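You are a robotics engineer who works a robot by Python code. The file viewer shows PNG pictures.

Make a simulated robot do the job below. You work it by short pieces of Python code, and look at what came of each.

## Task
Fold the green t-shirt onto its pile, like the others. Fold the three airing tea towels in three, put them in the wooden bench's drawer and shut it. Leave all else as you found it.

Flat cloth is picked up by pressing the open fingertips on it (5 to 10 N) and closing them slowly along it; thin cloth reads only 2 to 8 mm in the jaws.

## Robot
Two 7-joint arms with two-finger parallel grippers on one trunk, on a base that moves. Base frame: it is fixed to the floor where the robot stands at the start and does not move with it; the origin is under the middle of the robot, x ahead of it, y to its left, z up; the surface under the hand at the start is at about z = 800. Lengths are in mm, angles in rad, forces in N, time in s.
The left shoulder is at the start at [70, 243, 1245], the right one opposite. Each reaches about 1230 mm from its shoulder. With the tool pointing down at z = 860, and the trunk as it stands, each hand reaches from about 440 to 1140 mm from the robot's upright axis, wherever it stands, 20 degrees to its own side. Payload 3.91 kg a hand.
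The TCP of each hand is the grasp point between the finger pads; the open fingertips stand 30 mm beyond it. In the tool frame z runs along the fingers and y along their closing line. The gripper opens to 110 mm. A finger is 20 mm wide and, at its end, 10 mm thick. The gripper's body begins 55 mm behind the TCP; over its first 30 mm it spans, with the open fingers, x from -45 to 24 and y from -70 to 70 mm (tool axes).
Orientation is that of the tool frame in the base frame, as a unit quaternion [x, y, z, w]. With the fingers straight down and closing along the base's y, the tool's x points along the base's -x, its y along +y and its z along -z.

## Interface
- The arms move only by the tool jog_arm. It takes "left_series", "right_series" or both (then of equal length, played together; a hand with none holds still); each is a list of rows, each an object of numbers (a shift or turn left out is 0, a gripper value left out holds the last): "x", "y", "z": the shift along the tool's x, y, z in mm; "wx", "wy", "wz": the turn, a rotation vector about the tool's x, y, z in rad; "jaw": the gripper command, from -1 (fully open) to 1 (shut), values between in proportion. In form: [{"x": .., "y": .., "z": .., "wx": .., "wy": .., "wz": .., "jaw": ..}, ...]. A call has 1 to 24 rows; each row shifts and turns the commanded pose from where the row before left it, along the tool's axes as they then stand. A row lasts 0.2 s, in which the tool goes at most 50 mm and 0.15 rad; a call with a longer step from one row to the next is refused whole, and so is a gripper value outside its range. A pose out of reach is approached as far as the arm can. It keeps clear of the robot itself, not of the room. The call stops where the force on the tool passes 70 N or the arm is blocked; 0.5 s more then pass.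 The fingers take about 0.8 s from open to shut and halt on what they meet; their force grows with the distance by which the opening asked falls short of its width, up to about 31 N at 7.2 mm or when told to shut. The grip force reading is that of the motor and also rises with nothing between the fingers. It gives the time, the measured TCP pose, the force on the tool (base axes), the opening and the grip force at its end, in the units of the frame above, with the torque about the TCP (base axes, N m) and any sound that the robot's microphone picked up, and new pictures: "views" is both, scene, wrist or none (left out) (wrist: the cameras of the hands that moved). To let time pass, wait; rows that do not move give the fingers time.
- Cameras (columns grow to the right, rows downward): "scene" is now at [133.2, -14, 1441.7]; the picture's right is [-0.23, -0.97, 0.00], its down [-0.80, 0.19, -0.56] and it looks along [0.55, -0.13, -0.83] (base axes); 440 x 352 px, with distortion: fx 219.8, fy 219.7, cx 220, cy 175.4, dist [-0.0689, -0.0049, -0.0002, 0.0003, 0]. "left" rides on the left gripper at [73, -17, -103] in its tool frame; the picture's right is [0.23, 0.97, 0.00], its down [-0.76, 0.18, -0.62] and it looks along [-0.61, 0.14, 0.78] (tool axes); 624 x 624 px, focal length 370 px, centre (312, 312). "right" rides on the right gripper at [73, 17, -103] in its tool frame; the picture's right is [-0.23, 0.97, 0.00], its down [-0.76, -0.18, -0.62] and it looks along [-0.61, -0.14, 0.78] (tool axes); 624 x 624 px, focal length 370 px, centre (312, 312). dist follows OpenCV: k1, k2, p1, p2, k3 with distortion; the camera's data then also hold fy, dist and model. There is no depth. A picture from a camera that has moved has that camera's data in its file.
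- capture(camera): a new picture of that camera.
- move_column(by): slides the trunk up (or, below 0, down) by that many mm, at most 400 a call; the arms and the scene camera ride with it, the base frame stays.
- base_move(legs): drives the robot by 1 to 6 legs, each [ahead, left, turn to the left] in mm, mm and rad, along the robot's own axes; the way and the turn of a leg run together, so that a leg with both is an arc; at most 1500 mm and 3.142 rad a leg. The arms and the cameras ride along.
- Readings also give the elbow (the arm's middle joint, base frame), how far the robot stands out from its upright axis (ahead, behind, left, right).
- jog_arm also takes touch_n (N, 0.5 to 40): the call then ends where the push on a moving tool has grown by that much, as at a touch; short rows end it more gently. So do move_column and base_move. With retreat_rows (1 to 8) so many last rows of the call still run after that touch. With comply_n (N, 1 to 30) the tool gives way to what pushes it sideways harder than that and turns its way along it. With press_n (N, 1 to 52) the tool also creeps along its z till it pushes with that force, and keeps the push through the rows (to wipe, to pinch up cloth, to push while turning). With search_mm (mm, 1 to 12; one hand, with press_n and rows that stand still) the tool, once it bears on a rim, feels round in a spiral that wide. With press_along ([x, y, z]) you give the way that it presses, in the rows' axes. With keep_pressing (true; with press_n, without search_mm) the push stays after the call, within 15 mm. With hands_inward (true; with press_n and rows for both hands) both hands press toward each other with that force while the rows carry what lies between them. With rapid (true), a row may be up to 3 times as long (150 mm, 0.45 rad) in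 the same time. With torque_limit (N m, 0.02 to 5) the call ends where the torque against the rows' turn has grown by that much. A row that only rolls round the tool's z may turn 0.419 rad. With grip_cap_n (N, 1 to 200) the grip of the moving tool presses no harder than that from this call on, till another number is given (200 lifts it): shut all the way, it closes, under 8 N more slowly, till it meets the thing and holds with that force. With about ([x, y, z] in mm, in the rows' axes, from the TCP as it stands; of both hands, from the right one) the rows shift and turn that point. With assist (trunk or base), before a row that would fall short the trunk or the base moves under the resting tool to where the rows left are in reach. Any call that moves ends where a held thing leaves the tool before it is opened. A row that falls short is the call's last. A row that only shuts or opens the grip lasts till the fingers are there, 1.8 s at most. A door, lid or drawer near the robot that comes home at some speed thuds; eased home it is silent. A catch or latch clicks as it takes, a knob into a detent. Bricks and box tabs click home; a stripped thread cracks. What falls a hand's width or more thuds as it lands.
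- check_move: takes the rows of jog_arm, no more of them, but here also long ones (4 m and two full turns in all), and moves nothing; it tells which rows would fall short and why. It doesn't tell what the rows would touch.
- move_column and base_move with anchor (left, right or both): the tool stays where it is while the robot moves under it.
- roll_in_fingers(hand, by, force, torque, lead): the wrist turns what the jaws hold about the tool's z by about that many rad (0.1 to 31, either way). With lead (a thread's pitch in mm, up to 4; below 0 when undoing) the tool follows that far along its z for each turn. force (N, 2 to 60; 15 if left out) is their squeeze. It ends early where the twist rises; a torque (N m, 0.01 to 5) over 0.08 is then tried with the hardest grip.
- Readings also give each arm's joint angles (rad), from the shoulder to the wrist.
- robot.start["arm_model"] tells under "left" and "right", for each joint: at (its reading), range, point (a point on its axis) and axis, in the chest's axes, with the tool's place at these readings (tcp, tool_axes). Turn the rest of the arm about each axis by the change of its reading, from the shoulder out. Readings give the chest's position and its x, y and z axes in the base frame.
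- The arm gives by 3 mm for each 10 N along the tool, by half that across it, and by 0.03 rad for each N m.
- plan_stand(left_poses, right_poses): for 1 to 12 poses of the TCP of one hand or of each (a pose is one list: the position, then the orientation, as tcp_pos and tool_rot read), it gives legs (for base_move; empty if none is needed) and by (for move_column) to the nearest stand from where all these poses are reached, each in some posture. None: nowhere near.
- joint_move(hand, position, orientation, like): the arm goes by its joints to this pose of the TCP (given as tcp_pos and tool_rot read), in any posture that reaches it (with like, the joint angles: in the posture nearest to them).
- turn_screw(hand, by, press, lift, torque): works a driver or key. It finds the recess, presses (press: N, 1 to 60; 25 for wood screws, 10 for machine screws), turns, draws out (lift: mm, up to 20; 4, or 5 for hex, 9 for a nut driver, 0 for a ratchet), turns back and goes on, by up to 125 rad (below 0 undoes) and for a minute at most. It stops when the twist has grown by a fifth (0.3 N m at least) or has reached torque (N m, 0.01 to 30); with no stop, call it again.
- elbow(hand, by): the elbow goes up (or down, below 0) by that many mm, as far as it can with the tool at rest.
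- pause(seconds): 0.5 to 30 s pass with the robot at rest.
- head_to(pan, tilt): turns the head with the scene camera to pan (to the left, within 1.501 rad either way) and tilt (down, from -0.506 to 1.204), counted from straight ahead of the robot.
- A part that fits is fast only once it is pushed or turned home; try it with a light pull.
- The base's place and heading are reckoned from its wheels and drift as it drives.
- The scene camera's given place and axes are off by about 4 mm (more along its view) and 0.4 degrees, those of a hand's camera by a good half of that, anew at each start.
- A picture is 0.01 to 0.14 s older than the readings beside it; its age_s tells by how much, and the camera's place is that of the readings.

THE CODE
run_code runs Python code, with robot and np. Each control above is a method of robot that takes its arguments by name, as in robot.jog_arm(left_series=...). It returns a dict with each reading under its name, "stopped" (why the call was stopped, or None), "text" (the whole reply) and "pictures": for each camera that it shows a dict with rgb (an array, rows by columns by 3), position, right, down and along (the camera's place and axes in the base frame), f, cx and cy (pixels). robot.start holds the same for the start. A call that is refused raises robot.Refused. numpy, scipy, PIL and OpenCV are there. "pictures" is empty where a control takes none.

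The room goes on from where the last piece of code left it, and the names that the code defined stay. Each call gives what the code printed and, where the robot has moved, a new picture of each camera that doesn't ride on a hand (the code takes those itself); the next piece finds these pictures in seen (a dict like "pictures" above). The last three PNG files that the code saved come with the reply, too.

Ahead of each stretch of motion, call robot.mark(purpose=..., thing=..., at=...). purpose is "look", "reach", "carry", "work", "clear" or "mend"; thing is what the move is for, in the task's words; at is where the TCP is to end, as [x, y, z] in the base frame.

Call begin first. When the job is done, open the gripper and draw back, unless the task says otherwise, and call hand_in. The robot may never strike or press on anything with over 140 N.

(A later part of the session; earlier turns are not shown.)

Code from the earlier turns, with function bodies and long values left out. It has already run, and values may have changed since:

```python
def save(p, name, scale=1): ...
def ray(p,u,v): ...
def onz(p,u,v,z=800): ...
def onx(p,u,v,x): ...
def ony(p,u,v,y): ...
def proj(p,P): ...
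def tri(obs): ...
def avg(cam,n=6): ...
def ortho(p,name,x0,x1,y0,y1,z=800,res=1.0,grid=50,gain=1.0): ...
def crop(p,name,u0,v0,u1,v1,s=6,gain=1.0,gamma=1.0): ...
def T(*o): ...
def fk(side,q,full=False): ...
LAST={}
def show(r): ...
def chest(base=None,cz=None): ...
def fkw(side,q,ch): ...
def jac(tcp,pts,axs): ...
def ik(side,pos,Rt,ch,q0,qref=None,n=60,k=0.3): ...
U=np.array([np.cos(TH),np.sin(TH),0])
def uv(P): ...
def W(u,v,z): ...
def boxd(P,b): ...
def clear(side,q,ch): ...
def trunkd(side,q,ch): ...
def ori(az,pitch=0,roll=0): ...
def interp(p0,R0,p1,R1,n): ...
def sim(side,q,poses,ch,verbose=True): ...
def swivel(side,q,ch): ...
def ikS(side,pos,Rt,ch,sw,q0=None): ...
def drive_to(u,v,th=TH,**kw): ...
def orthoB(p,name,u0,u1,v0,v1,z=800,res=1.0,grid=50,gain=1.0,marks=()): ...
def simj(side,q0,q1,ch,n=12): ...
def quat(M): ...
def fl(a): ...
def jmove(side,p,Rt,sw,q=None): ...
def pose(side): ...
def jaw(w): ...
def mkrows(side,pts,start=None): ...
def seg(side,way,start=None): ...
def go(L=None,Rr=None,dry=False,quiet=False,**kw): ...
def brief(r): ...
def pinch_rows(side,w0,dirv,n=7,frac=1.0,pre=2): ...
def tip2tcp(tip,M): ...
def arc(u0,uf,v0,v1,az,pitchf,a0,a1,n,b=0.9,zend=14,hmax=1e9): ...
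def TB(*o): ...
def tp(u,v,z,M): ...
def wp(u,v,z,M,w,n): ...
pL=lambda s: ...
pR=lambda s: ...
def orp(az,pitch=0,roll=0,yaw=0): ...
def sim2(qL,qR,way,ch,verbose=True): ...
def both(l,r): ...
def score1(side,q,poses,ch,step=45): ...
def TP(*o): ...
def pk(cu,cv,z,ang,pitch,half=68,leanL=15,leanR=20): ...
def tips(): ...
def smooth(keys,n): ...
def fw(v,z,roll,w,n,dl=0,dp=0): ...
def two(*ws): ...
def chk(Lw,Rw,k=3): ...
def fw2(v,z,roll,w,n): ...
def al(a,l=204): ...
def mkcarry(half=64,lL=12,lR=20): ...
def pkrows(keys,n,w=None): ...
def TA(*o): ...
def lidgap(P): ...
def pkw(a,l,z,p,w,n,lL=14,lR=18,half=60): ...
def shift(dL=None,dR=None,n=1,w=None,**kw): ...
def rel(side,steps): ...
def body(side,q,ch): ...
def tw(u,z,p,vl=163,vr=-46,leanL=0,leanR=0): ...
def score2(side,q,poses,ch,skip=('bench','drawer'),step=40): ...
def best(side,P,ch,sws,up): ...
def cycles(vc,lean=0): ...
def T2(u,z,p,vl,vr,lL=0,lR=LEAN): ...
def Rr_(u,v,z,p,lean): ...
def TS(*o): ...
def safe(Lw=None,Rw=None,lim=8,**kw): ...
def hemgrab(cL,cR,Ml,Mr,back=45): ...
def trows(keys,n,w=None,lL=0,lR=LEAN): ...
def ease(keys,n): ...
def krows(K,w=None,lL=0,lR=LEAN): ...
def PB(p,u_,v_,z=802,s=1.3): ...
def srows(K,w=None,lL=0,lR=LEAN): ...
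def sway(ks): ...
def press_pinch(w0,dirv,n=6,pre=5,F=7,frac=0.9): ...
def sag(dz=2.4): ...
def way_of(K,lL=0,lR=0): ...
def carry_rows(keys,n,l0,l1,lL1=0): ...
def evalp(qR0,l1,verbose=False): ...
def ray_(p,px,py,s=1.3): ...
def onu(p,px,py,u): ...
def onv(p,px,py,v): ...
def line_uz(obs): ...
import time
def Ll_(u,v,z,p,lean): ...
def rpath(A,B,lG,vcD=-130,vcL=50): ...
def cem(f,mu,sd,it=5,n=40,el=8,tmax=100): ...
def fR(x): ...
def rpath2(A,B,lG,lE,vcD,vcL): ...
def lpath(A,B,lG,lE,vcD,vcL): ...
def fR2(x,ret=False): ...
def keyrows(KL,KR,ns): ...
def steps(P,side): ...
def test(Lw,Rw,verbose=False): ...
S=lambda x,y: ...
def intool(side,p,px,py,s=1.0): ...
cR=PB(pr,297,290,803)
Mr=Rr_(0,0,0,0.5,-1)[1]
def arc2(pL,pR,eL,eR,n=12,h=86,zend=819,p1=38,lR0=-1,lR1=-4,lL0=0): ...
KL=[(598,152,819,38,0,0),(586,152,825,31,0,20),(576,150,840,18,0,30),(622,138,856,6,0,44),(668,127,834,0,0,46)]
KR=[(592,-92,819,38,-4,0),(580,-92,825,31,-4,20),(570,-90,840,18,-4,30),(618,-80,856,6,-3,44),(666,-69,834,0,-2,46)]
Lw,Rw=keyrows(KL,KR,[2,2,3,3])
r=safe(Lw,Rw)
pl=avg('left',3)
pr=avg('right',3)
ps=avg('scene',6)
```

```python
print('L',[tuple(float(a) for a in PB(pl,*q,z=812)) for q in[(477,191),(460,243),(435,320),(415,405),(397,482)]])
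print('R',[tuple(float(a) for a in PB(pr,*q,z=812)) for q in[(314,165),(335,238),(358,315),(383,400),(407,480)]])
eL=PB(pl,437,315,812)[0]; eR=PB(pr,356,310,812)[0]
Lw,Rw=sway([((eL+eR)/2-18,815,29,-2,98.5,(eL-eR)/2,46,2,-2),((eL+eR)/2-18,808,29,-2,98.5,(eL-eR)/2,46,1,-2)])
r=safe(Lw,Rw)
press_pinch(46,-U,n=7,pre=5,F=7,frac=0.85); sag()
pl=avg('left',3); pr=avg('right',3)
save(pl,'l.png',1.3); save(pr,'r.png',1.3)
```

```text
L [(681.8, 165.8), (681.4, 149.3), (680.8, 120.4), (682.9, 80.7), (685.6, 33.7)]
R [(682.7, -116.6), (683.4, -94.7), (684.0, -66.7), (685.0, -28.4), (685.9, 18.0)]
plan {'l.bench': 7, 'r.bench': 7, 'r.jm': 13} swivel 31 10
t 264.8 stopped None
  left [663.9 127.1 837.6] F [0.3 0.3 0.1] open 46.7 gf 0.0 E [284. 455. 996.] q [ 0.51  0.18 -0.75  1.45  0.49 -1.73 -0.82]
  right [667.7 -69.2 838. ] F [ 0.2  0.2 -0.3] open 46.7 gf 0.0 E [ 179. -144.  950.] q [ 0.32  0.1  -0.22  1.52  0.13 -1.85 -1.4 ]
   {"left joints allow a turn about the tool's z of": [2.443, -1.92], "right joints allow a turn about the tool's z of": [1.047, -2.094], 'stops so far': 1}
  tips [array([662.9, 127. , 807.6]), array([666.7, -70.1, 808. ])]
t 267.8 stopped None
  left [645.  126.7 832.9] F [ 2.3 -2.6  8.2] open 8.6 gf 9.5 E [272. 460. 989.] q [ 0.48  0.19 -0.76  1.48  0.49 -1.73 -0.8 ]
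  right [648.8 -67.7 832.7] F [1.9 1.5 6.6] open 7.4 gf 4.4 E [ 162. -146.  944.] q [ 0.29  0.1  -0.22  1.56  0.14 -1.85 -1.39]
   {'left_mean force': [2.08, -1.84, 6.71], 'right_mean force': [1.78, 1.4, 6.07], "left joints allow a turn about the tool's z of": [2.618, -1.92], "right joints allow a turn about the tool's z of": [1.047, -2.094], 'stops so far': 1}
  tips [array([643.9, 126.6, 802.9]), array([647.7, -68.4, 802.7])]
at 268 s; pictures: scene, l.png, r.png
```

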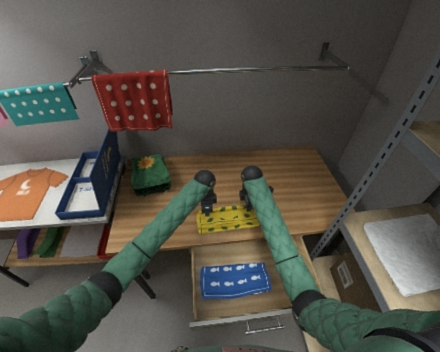

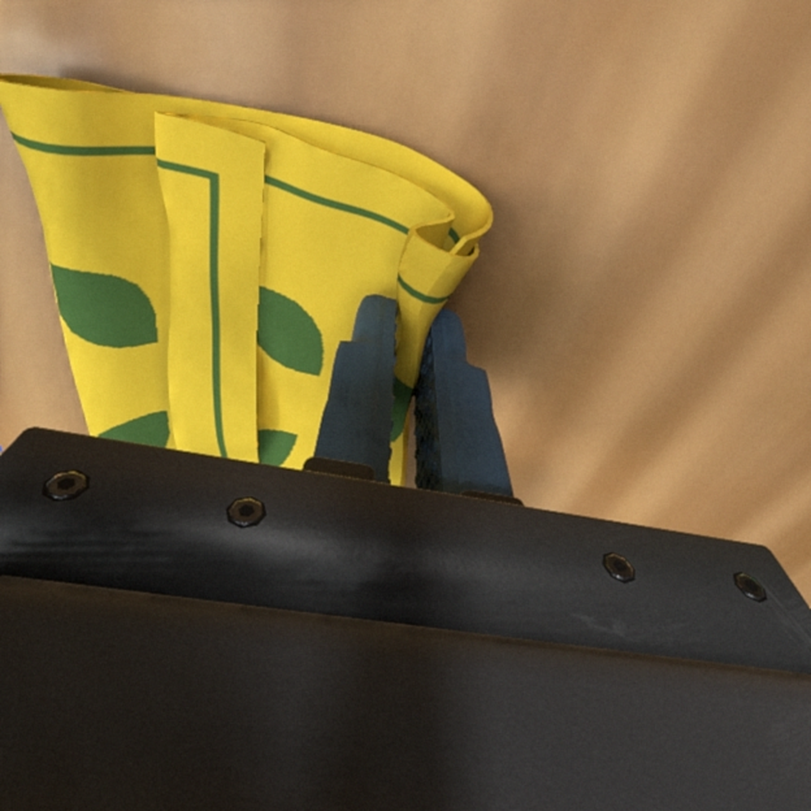

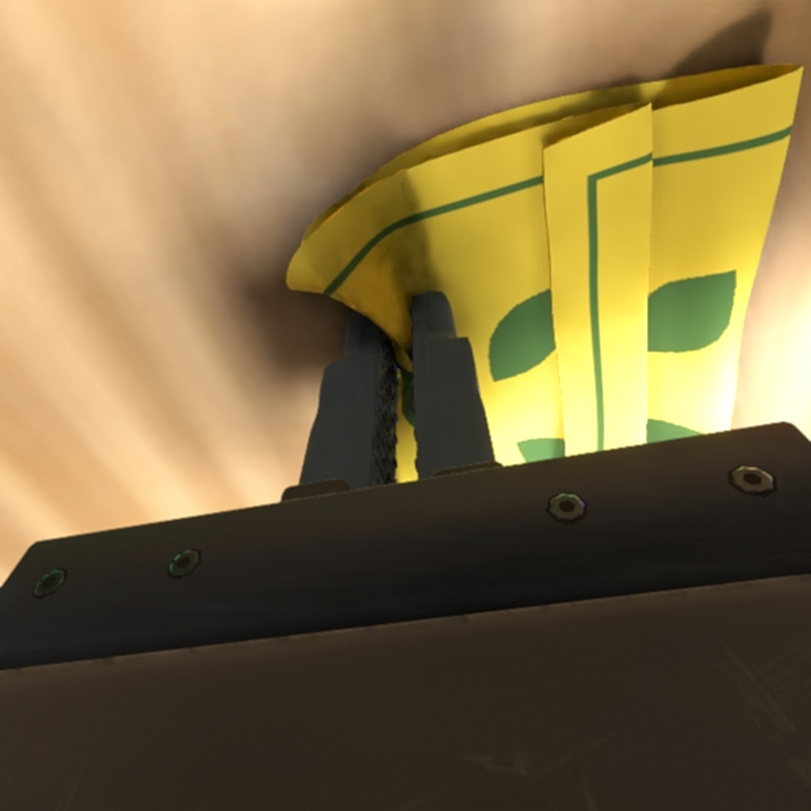

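```python
robot.mark(purpose='carry',thing='yellow tea towel',at=[float(x) for x in W(400,-60,742)])
keys=[(646,801,29,-2,97.5,-2),(638,845,29,2,97.5,-2),(603,895,30,10,97.5,-1),(545,924,32,16,97.5,0),(470,920,35,15,97.5,0),(385,880,37,10,97.5,0),(308,838,38,5,97.5,0)]
Lw,Rw=carry_rows(keys,17,-2,-4,0); test(Lw,Rw)
r=safe(Lw,Rw)
pl=avg('left',3); pr=avg('right',3); ps=avg('scene')
crop(pl,'l.png',120,20,460,330,s=3,gain=1.5); crop(pr,'r.png',160,20,500,330,s=3); crop(ps,'s.png',160,190,340,345,s=6)
```

```text
{'l.bench': 3, 'l.drawer': 33, 'l.jm': 12, 'r.bench': 3, 'r.drawer': 33, 'r.jm': 12} sw 22 9 [ 0.07  0.38 -0.95  2.18  0.21 -1.85 -0.48] [-0.35  0.22 -0.27  2.3   0.01 -1.83 -1.27] steps (46, np.float64(0.083)) (46, np.float64(0.083)) 17
plan {'l.bench': 3, 'l.jm': 12, 'r.bench': 3, 'r.jm': 12} swivel 22 9
t 272.1 stopped None
  left [304.5 135.5 867.3] F [0.1 0.3 0.2] open 3.8 gf 31.1 E [ 62. 569. 942.] q [ 0.08  0.39 -0.96  2.17  0.21 -1.84 -0.48]
  right [304.2 -58.7 866.5] F [0. 0. 0.] open 3.8 gf 31.0 E [-179. -197.  943.] q [-0.36  0.23 -0.27  2.28  0.01 -1.81 -1.27]
   {"left joints allow a turn about the tool's z of": [3.84, -1.571], "right joints allow a turn about the tool's z of": [0.698, -3.316], 'stops so far': 1}
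  tips [array([307.2, 135.6, 837.4]), array([306.9, -60.8, 836.7])]
at 273 s; pictures: scene, l.png, r.png, s.png
```

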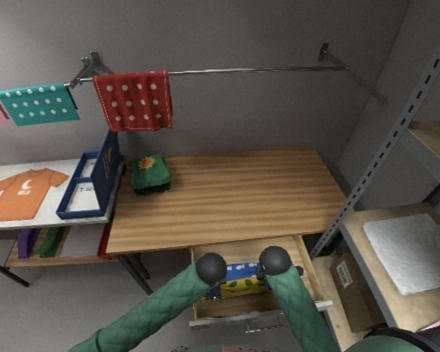

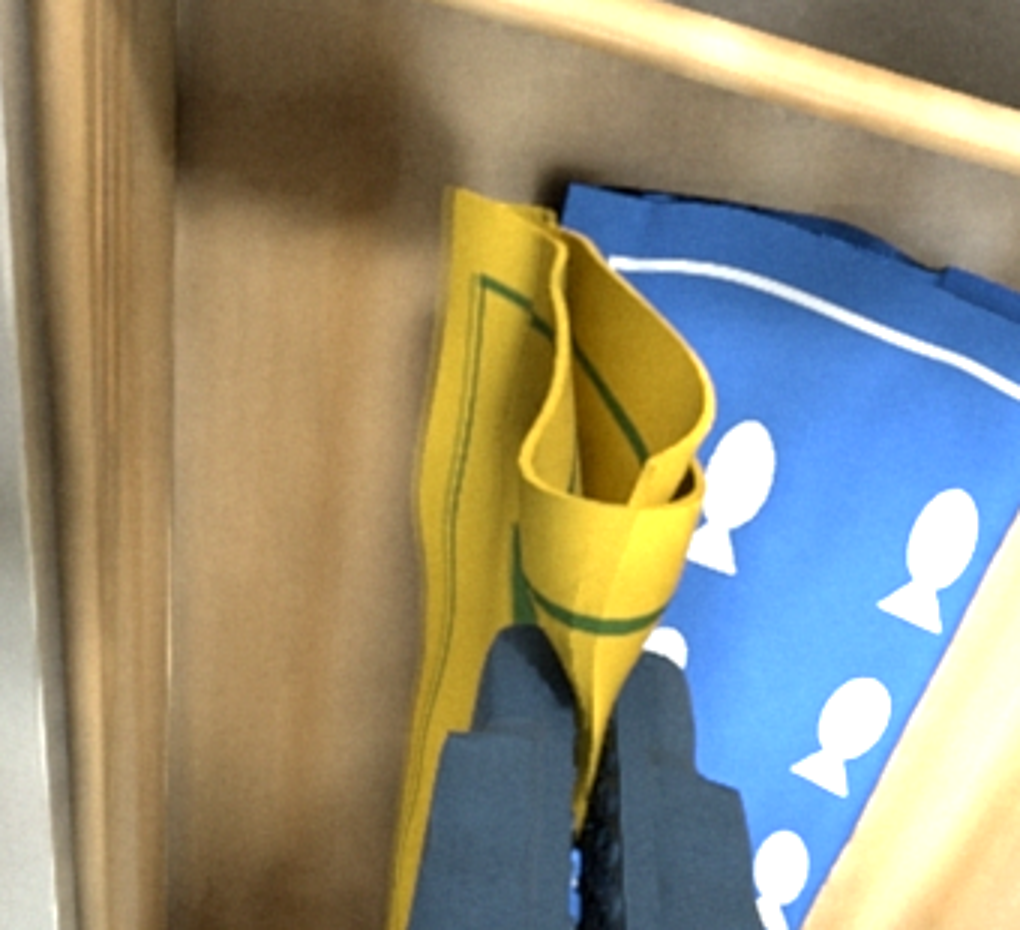

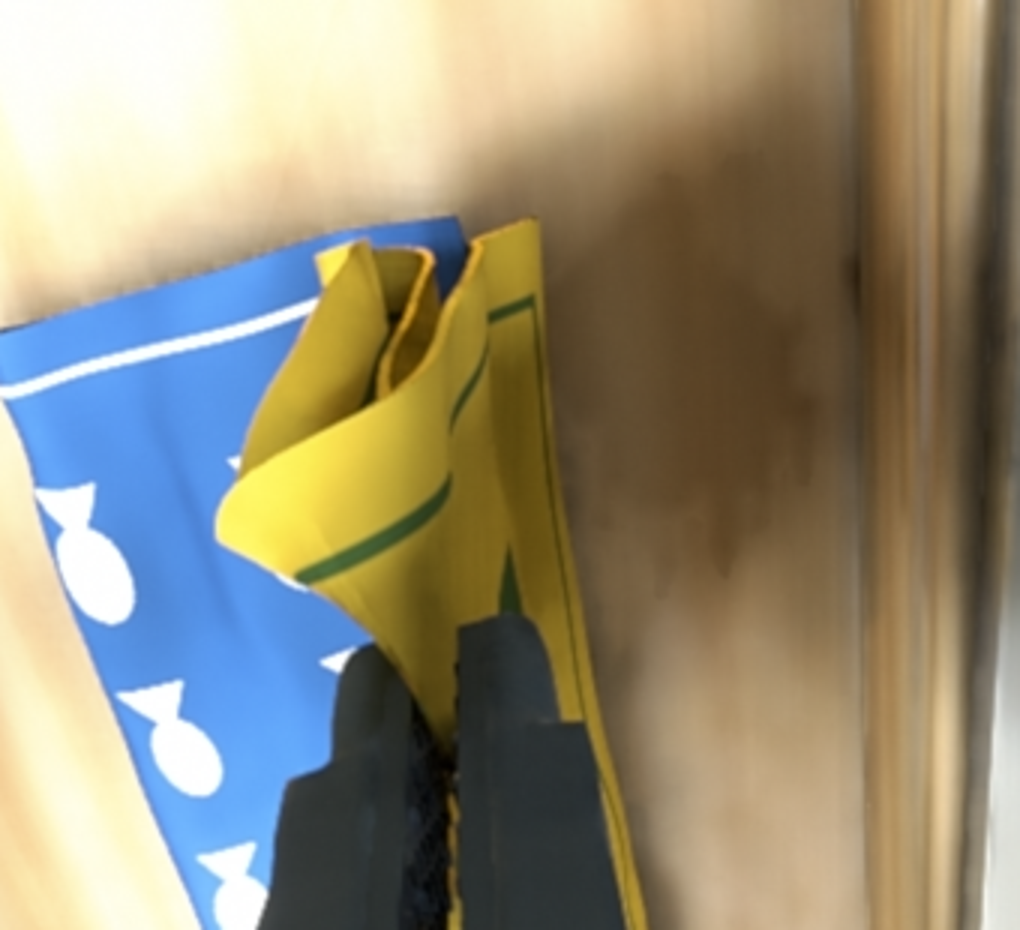

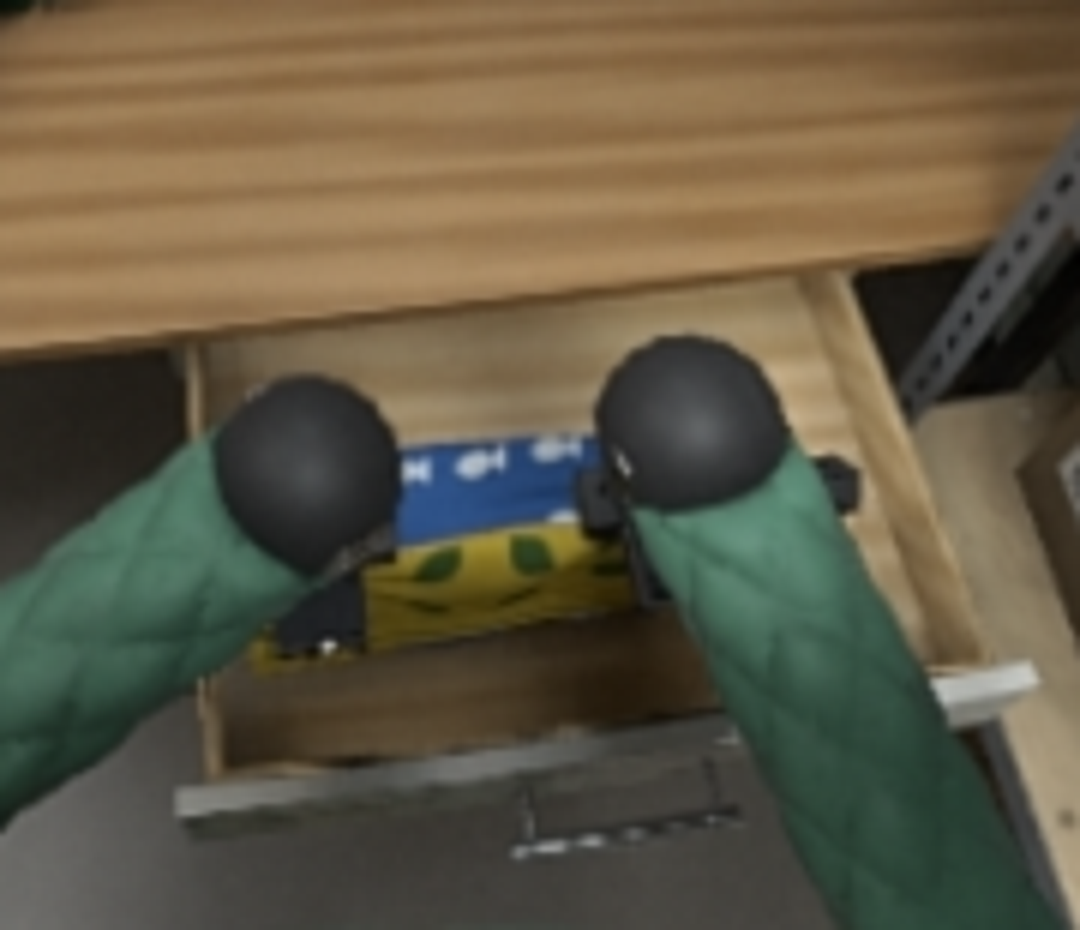

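```python
K=smooth([(308,838,38,5,97.5,0),(331,824,38,6,97.5,0),(366,800,38,8,97.5,0),(398,765,38,9,97.5,0),(417,724,38,10,97.5,0)],10)
Lw,Rw=srows(K,lR=-4); test(Lw,Rw)
r=safe(Lw,Rw)
pl=avg('left',3); pr=avg('right',3); ps=avg('scene')
crop(pl,'l.png',0,20,400,360,s=3,gain=1.5); crop(pr,'r.png',220,20,620,360,s=3); crop(ps,'s.png',160,190,340,345,s=6)
```

```text
{'l.bench': 26, 'l.drawer': -6, 'l.jm': 17, 'r.bench': 24, 'r.drawer': -6, 'r.jm': 19} sw 29 11 [ 0.15  0.37 -0.94  1.86  0.19 -1.55 -0.56] [-0.22  0.19 -0.28  1.96  0.01 -1.54 -1.28] steps (16, np.float64(0.015)) (16, np.float64(0.015)) 10
plan {'l.drawer': -6, 'l.jm': 17, 'r.bench': 24, 'r.drawer': -6, 'r.jm': 19} swivel 29 11
t 275.3 stopped None
  left [411.8 135.9 752.9] F [0.1 0.  0.5] open 3.8 gf 30.7 E [100. 555. 944.] q [ 0.15  0.36 -0.94  1.86  0.19 -1.54 -0.56]
  right [411.5 -57.8 752.6] F [0.2 0.2 0.3] open 3.8 gf 30.7 E [-106. -182.  923.] q [-0.22  0.19 -0.28  1.95  0.   -1.54 -1.28]
   {"left joints allow a turn about the tool's z of": [3.665, -1.745], "right joints allow a turn about the tool's z of": [0.698, -3.316], 'stops so far': 1}
  tips [array([416.9, 135.8, 723.3]), array([416.6, -60. , 723.1])]
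at 275 s; pictures: scene, l.png, r.png, s.png
```

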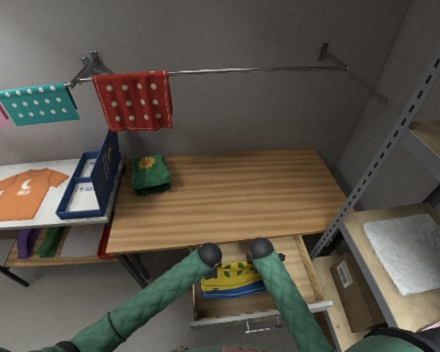

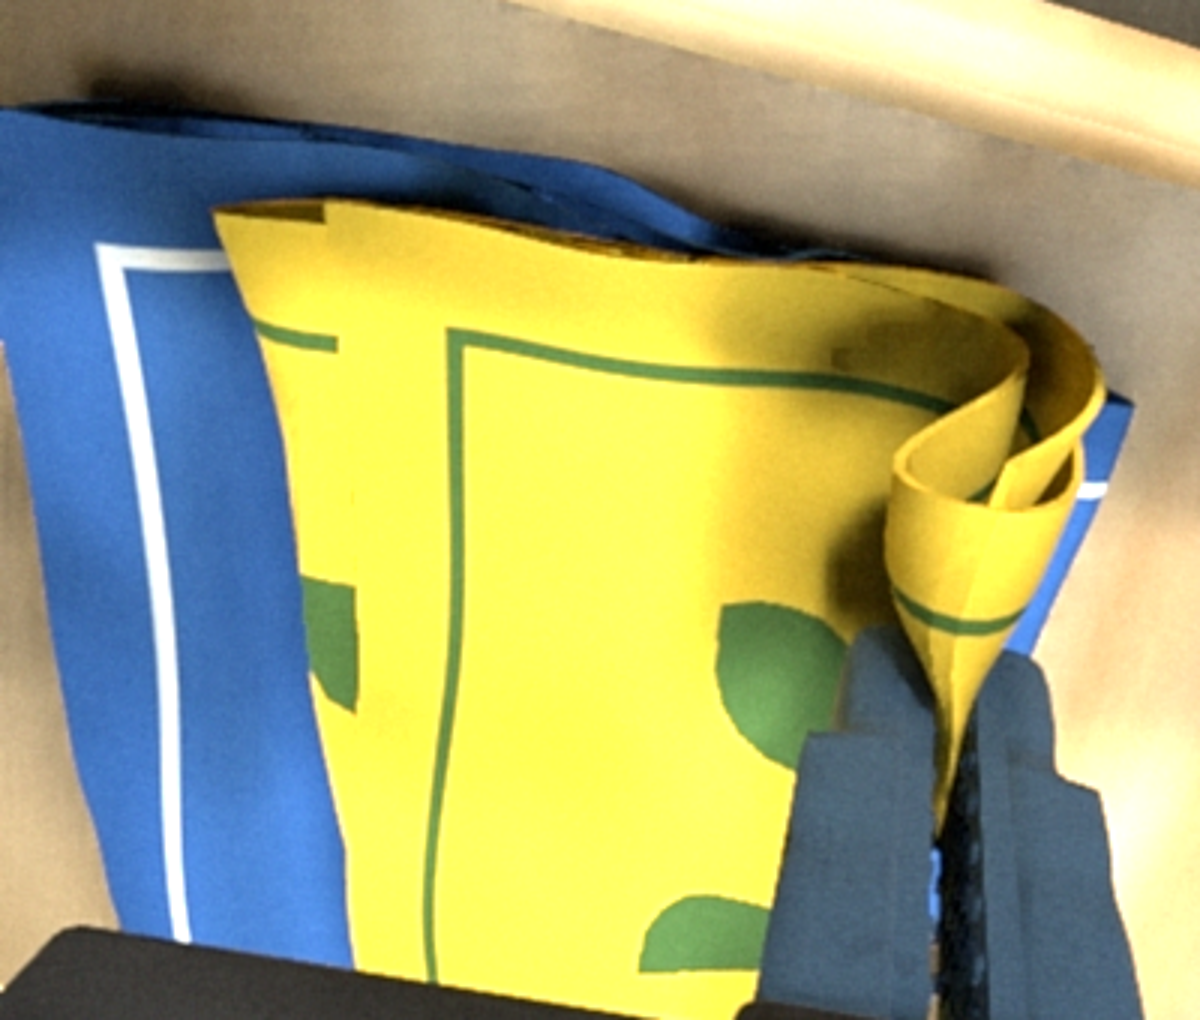

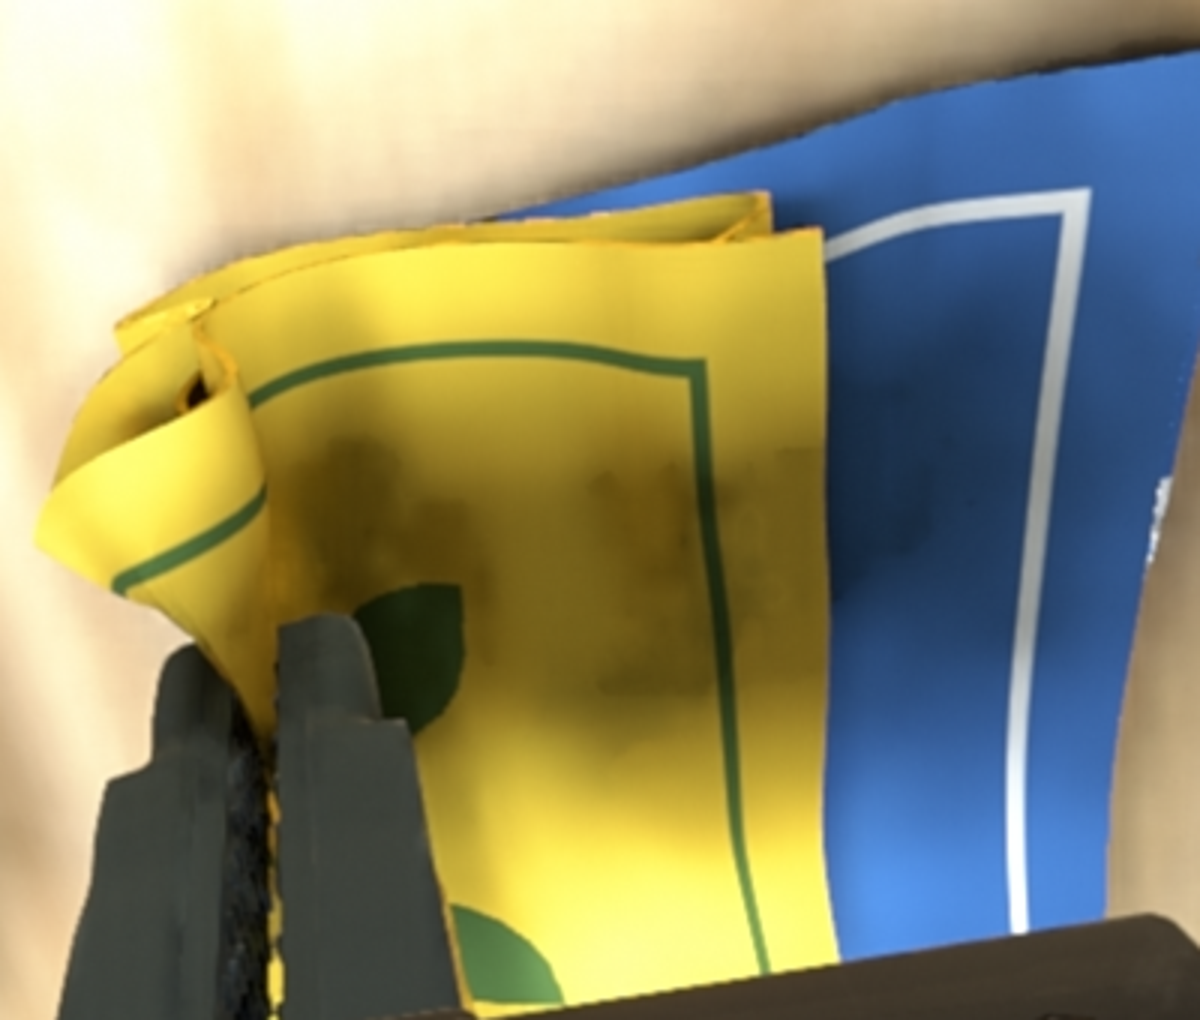

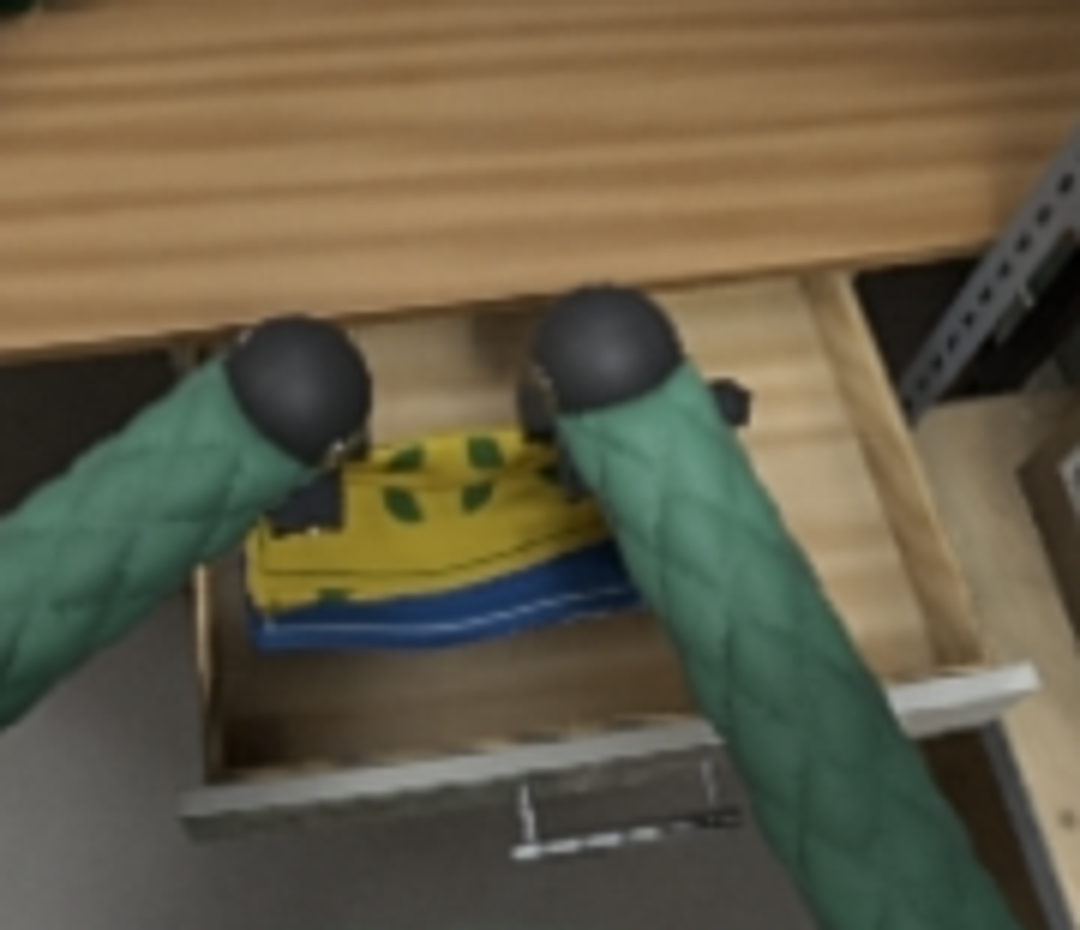

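```python
ps=avg('scene',8); crop(ps,'s.png',55,55,195,205,s=7)
ch=chest()
def redkeys(x):
    lL,lR=x[0],x[1]
    KL=[(417,136,724,10,0,0),(425,136,713,13,0,0),(437,136,715,15,0,36),(440,138,775,17,1,40),(465,160,865,24,4,46),(615,x[2],945,56,x[3],56),(725,x[4],1055,99,x[5],62),(785,487-95*np.tan(np.radians(lL)),1112,132,lL,62),(874,487,1162,132,lL,62),(730,400,1235,131,lL,0),(585,265,1318,130,lL,0),(825,160,1262,112,2,0),(680,160,1085,62,2,0),(520,160,930,21,2,0),(648,155,813,-6,2,0)]
    KR=[(417,-60,724,10,-4,0),(425,-60,713,13,-4,0),(437,-60,715,15,-4,36),(440,-60,775,17,-4,40),(465,-50,865,24,-4,46),(615,x[6],945,56,x[7],56),(725,x[8],1055,99,x[9],62),(785,264-95*np.tan(np.radians(lR)),1112,132,lR,62),(866,264,1162,132,lR,62),(730,177,1235,131,lR,0),(585,42,1318,130,lR,0),(825,-70,1262,112,-14,0),(680,-70,1085,62,-14,0),(520,-70,930,21,-14,0),(648,-92,813,-6,-14,0)]
    return KL,KR
def evalred(x,ns=(1,1,1,1,3,3,3,2,2,2,3,3,3,2),show=False):
    KL,KR=redkeys(x); Lw,Rw=keyrows(KL,KR,list(ns))
    way=[(l[0],l[1],r[0],r[1]) for l,r in zip(Lw,Rw)]
    qL,qR,w=sim2(LAST['left_joint angles'],LAST['right_joint angles'],way,ch,verbose=show)
    return {k:int(v) for k,v in w.items() if v<45 and 'drawer' not in k and 'bench' not in k},int(swivel('left',qL,ch)),int(swivel('right',qR,ch))
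t0=time.time()
for x in([28,14,290,18,400,30,20,-6,150,0],[25,10,290,18,400,28,20,-6,150,-2],[30,18,290,18,400,30,20,-4,140,4]):
    print(x,evalred(x),time.time()-t0)
```

```text
[28, 14, 290, 18, 400, 30, 20, -6, 150, 0] ({'l.lid': 23, 'l.jm': 20, 'r.trunk': -65, 'r.jm': -156, 'arms': -17}, 37, -76) 0.4118521213531494
[25, 10, 290, 18, 400, 28, 20, -6, 150, -2] ({'l.lid': 16, 'l.jm': 20, 'r.trunk': -65, 'r.jm': -157, 'arms': -17}, 37, -77) 0.7935664653778076
[30, 18, 290, 18, 400, 30, 20, -4, 140, 4] ({'l.lid': 29, 'l.jm': 20, 'r.trunk': -63, 'r.jm': -11}, 38, 13) 1.1813397407531738
at 275 s; pictures: s.png
```

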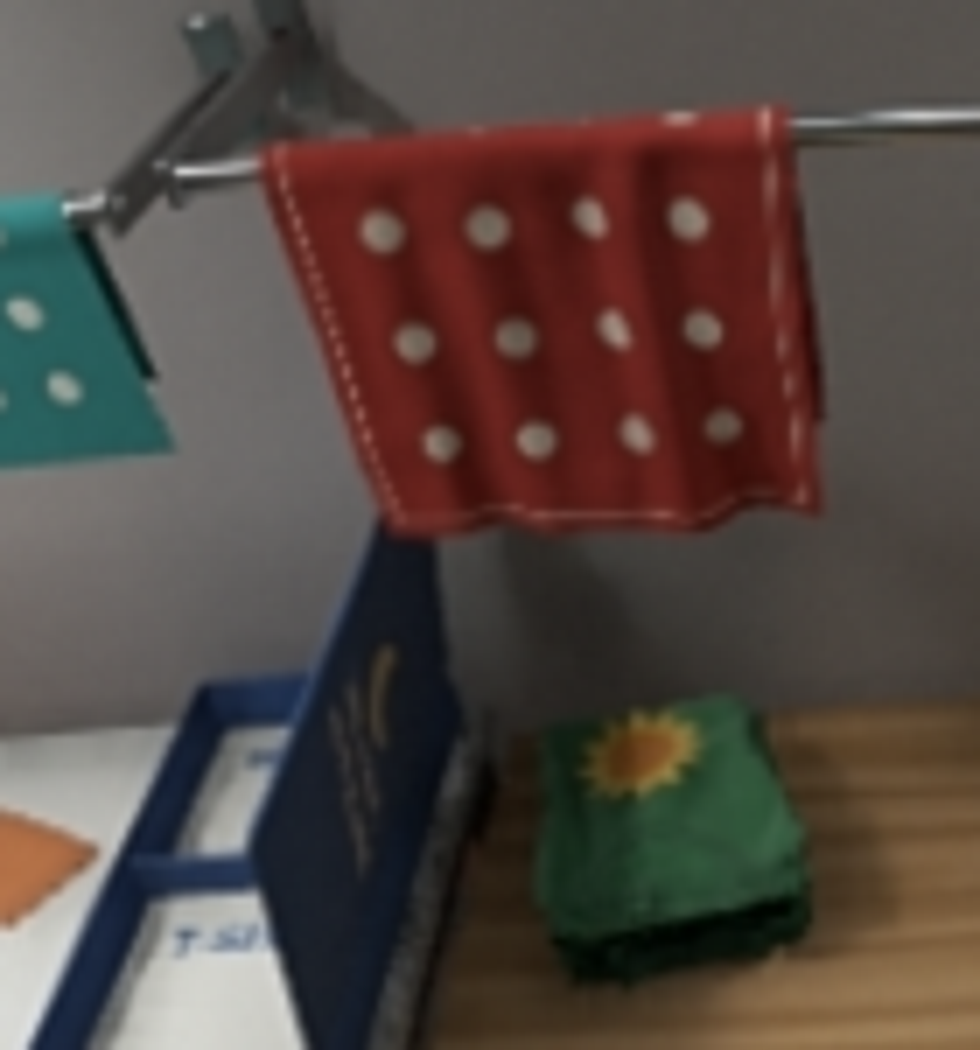

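```python
def rred(x,lE=-14):
    lR=x[10]
    P=[Rr_(437,-60,715,15,-4),Rr_(455,-58,850,22,-4),Rr_(*x[:5]),Rr_(*x[5:10]),Rr_(785,264-95*np.tan(np.radians(lR)),1112,132,lR),Rr_(866,264,1162,132,lR),Rr_(730,165,1235,131,lR),Rr_(585,20,1318,130,lR-4),Rr_(825,-70,1262,112,lE)]
    P+=[Rr_(u,-75,z,p,lE) for u,z,p in[(680,1085,62),(520,930,21),(648,813,-6)]]
    return P
q0=LAST['right_joint angles']
def fr(x,ret=False):
    P=rred(x); sc,qs=score2('right',q0,P,ch,step=60)
    L=sum(np.linalg.norm(P[i+1][0]-P[i][0]) for i in range(1,4))
    if ret: return sc,qs
    sc=[s for s in sc if not (s[0]=='jm' and s[1][1]>=10)]
    return min(sc[0][1][0],30)-0.05*(L-600)-3*max(0,10-x[10])-(100 if x[2]<900 or x[7]<960 or x[5]>780 else 0)
b=cem(fr,[615,0,945,56,-15,735,120,1055,99,-15,12],[30,60,25,12,14,25,60,30,10,14,3],it=10,n=40,tmax=90)
x=b[1]; sc,qs=fr(x,True); print(sc,[int(swivel('right',q,ch)) for q in qs]); print(np.round(qs[4],2),np.round(qs[5],2),np.round(qs[7],2))
for sw in(20,30,40,50,60):
    for lR in(5,12,20):
        q=ikS('right',*Rr_(866,264,1162,132,lR),ch,sw,q0=[0.6,-0.2,-0.8,1.0,-2.0,-0.8,0.5]); print(sw,lR,np.round(q,2),int(trunkd('right',q,ch)))
```

```text
0 35.0 [ 574.  -32.  939.   70.  -26.  711.  132. 1039.   90.   -8.   12.]
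1 35.0 [ 574.  -32.  939.   70.  -26.  711.  132. 1039.   90.   -8.   12.]
2 35.0 [ 574.  -32.  939.   70.  -26.  711.  132. 1039.   90.   -8.   12.]
3 35.0 [ 639.   37.  943.   60.  -18.  731.  139. 1060.  100.   -6.   13.]
4 35.0 [ 639.   37.  943.   60.  -18.  731.  139. 1060.  100.   -6.   13.]
5 35.0 [ 639.   37.  943.   60.  -18.  731.  139. 1060.  100.   -6.   13.]
6 35.0 [ 639.   37.  943.   60.  -18.  731.  139. 1060.  100.   -6.   13.]
7 36.0 [ 637.   38.  953.   51.  -18.  704.  120. 1025.  111.   -8.   13.]
8 36.0 [ 609.   29.  948.   57.  -17.  713.  154. 1043.  108.   -8.   13.]
9 36.0 [ 597.   36.  953.   57.  -18.  705.  128. 1033.   99.   -8.   13.]
[('jm', (20, 11)), ('shelf', (30, 7)), ('trunk', (44, 2))] [11, 11, 2, 4, 35, 36, 30, 25, 17, 24, 22, 21]
[ 0.52  0.16 -0.93  1.38 -2.11 -0.83  0.64] [ 0.66  0.08 -0.92  1.22 -2.09 -0.79  0.69] [ 0.11  0.37 -0.46  2.25 -1.57 -0.4   0.04]
20 5 [ 0.56 -0.07 -0.71  1.19 -2.28 -0.79  0.72] 35
20 12 [ 0.55 -0.04 -0.68  1.22 -2.43 -0.67  0.84] 40
20 20 [ 0.54 -0.01 -0.65  1.25 -2.65 -0.57  1.04] 44
30 5 [ 0.63  0.   -0.85  1.19 -2.09 -0.87  0.64] 48
30 12 [ 0.62  0.03 -0.83  1.22 -2.2  -0.75  0.73] 53
30 20 [ 0.61  0.06 -0.79  1.25 -2.39 -0.63  0.89] 58
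40 5 [ 0.7   0.06 -1.    1.19 -1.91 -0.96  0.58] 60
40 12 [ 0.69  0.09 -0.98  1.22 -2.01 -0.84  0.66] 66
40 20 [ 0.68  0.13 -0.94  1.25 -2.16 -0.71  0.78] 71
50 5 [ 0.79  0.1  -1.15  1.19 -1.75 -1.06  0.55] 71
50 12 [ 0.77  0.14 -1.13  1.22 -1.84 -0.94  0.61] 76
50 20 [ 0.77  0.18 -1.1   1.25 -1.97 -0.8   0.71] 82
60 5 [ 0.87  0.13 -1.31  1.19 -1.61 -1.16  0.54] 79
60 12 [ 0.87  0.17 -1.29  1.22 -1.69 -1.04  0.59] 85
60 20 [ 0.86  0.21 -1.26  1.25 -1.8  -0.9   0.66] 91
at 275 s; pictures: none, as the robot has not moved
```

```python
lL,lR=28,13
KL=[(417,136,724,10,0,0),(424,136,713,13,0,0),(436,136,715,15,0,36),(439,138,775,17,1,40),(460,165,860,23,3,46),(605,310,950,57,14,56),(708,405,1040,101,26,62),(785,440,1112,132,lL,62),(874,487,1162,132,lL,62),(730,388,1235,131,lL,0),(585,248,1318,130,lL-6,0),(825,160,1262,112,8,0),(680,160,1085,62,8,0),(520,160,930,21,8,0),(648,155,813,-6,8,0)]
KR=[(417,-60,724,10,-4,0),(424,-60,713,13,-4,0),(436,-60,715,15,-4,36),(439,-60,775,17,-4,40),(460,-55,860,23,-5,46),(605,30,950,57,-18,56),(708,135,1038,101,-8,62),(785,243,1112,132,lR,62),(866,264,1162,132,lR,62),(730,165,1235,131,lR,0),(585,22,1318,130,lR-6,0),(825,-70,1262,112,-8,0),(680,-70,1085,62,-8,0),(520,-70,930,21,-8,0),(648,-92,813,-6,-8,0)]
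ns=[2,3,2,3,7,7,7,3,5,6,8,8,8,6]
Lw,Rw=keyrows(KL,KR,ns); 
for n in(31,34,45,53,len(Lw)): test(Lw[:n],Rw[:n])
LwR,RwR=Lw,Rw
```

```text
{'l.bench': 15, 'l.drawer': -6, 'l.jm': 30, 'r.bench': 13, 'r.drawer': -6, 'r.trunk': 41, 'r.jm': 32} sw 54 36 [ 0.48  0.56 -0.85  1.56 -1.5  -1.42  0.58] [ 0.54  0.16 -0.96  1.38 -2.09 -0.84  0.63] steps (36, np.float64(0.123)) (36, np.float64(0.124)) 31
{'l.bench': 15, 'l.lid': 23, 'l.drawer': -6, 'l.jm': 30, 'r.bench': 13, 'r.drawer': -6, 'r.trunk': 41, 'r.jm': 32} sw 55 37 [ 0.61  0.55 -0.81  1.42 -1.44 -1.31  0.63] [ 0.67  0.08 -0.94  1.22 -2.07 -0.8   0.68] steps (47, np.float64(0.123)) (40, np.float64(0.124)) 34
{'l.bench': 15, 'l.lid': 23, 'l.drawer': -6, 'l.jm': 30, 'r.shelf': 18, 'r.bench': 13, 'r.drawer': -6, 'r.trunk': 41, 'r.jm': 26} sw 43 27 [ 0.47  0.47 -0.95  2.18 -1.5  -1.45 -0.12] [ 0.14  0.4  -0.51  2.25 -1.55 -0.48  0.03] steps (48, np.float64(0.123)) (46, np.float64(0.124)) 45
{'l.bench': 15, 'l.lid': 23, 'l.drawer': -6, 'l.jm': 30, 'r.shelf': 17, 'r.bench': 13, 'r.drawer': -6, 'r.trunk': 41, 'r.jm': 26} sw 46 25 [ 0.69  0.35 -0.94  1.75 -1.08 -1.12 -0.1 ] [ 0.41  0.29 -0.42  1.83 -1.07 -0.59 -0.25] steps (48, np.float64(0.123)) (46, np.float64(0.124)) 53
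{'l.bench': 10, 'l.lid': 23, 'l.drawer': -6, 'l.jm': 6, 'r.shelf': -52, 'r.bench': 10, 'r.drawer': -6, 'r.trunk': 41, 'r.jm': 13} sw 25 35 [ 0.48  0.13 -0.67  1.44  0.35 -1.91 -0.9 ] [ 0.44  0.37 -0.58  1.52  0.45 -1.87 -1.11] steps (48, np.float64(0.126)) (46, np.float64(0.126)) 75
at 275 s; pictures: none, as the robot has not moved
```

```python
robot.mark(purpose='clear',thing='yellow tea towel',at=[float(x) for x in RwR[9][0]])
r=safe(LwR[:10],RwR[:10])
pl=avg('left',3); pr=avg('right',3); ps=avg('scene')
save(pl,'l.png',1.3); save(pr,'r.png',1.3); crop(ps,'s.png',160,190,340,345,s=6)
```

```text
plan {'l.bench': 15, 'l.drawer': -6, 'r.bench': 13, 'r.drawer': -6} swivel 32 10
t 278.1 stopped None
  left [447.8 163.2 887.6] F [ 0.4  0.  -0.2] open 44.5 gf 0.1 E [132. 582. 961.] q [ 0.21  0.42 -0.93  2.09  0.05 -1.69 -0.54]
  right [448.2 -52.2 887.3] F [-0.8 -0.3  0.8] open 47.0 gf 0.2 E [ -86. -185.  921.] q [-0.18  0.2  -0.28  2.17 -0.07 -1.57 -1.27]
   {"left joints allow a turn about the tool's z of": [3.84, -1.92], "right joints allow a turn about the tool's z of": [0.698, -3.491], 'stops so far': 1}
  tips [array([459.4, 164.7, 860. ]), array([460. , -54.8, 859.8])]
at 278 s; pictures: scene, l.png, r.png, s.png
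```

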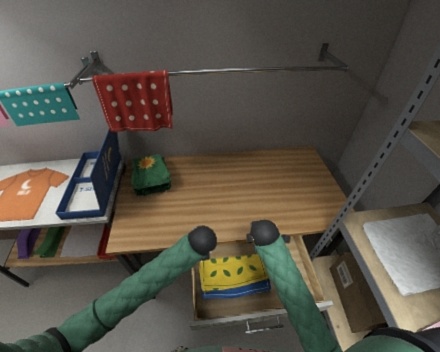

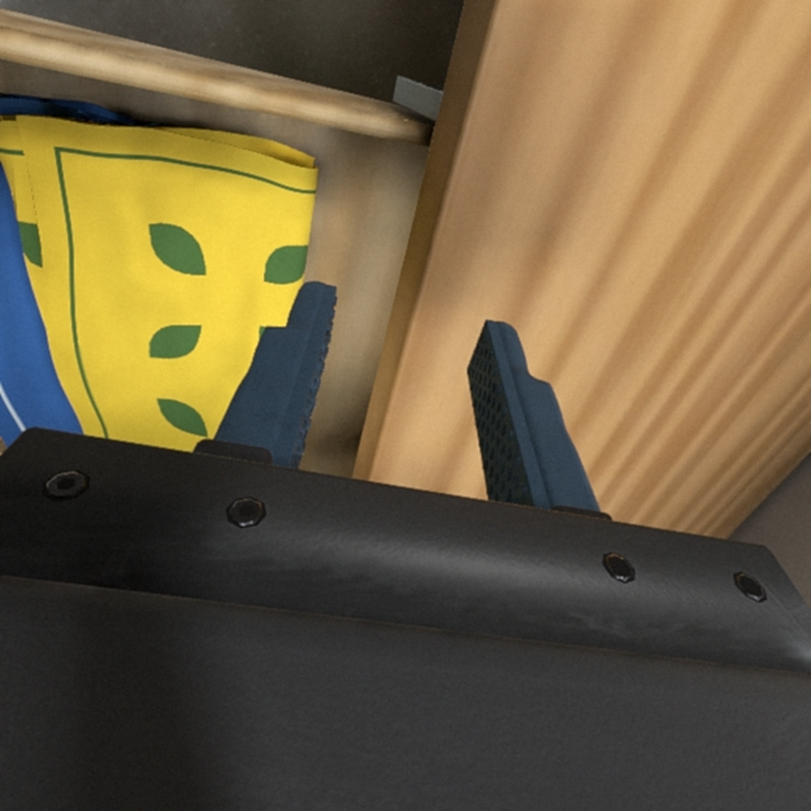

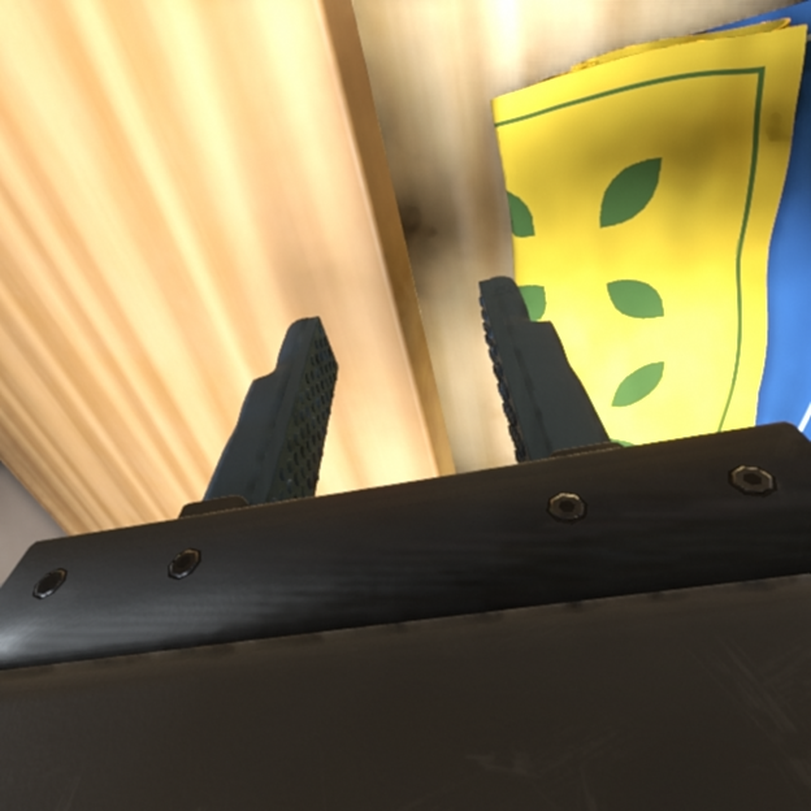

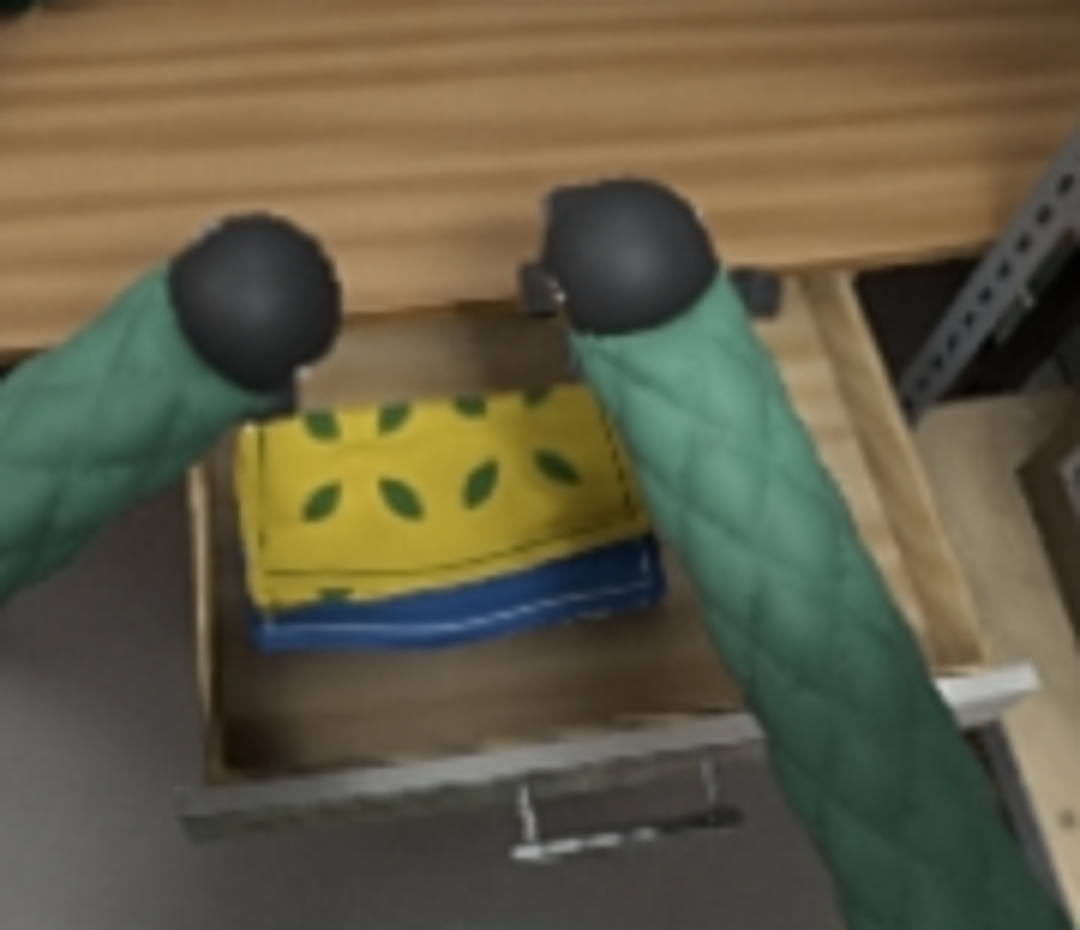

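```python
print('yellow L far',PB(pl,316,162,703),'near',PB(pl,0,120,708),'hem',PB(pl,18,115,708),' R far',PB(pr,492,98,703),'hem',PB(pr,807,26,708),'crease',PB(pr,788,19,708))
robot.mark(purpose='reach',thing='red tea towel',at=[float(x) for x in LwR[33][0]])
r=safe(LwR[10:31],RwR[10:31])
pl=avg('left',3); pr=avg('right',3); ps=avg('scene')
save(pl,'l.png',1.3); save(pr,'r.png',1.3); crop(ps,'s.png',70,55,195,175,s=9)
```

```text
yellow L far [471.  177.3] near [338.2 174.6] hem [344.6 177.5]  R far [ 469.8 -101.9] hem [ 345.8 -100.8] crease [ 352.1 -104.5]
plan {} swivel 54 36
t 283.4 stopped None
  left [ 765.3  425.6 1094.8] F [ 2.2  0.8 -0.9] open 61.8 gf 0.1 E [ 243.  645. 1039.] q [ 0.47  0.55 -0.83  1.57 -1.52 -1.42  0.58]
  right [ 765.4  234.3 1091.7] F [-4.7 -3.6  2. ] open 62.1 gf 0.1 E [ 267. -165.  999.] q [ 0.53  0.17 -0.96  1.39 -2.09 -0.85  0.63]
   {"left joints allow a turn about the tool's z of": [3.491, -2.269], "right joints allow a turn about the tool's z of": [2.443, -2.967], 'stops so far': 1}
  tips [array([ 784.9,  439.7, 1112.7]), array([ 787.1,  241. , 1111.3])]
at 283 s; pictures: scene, l.png, r.png, s.png
```

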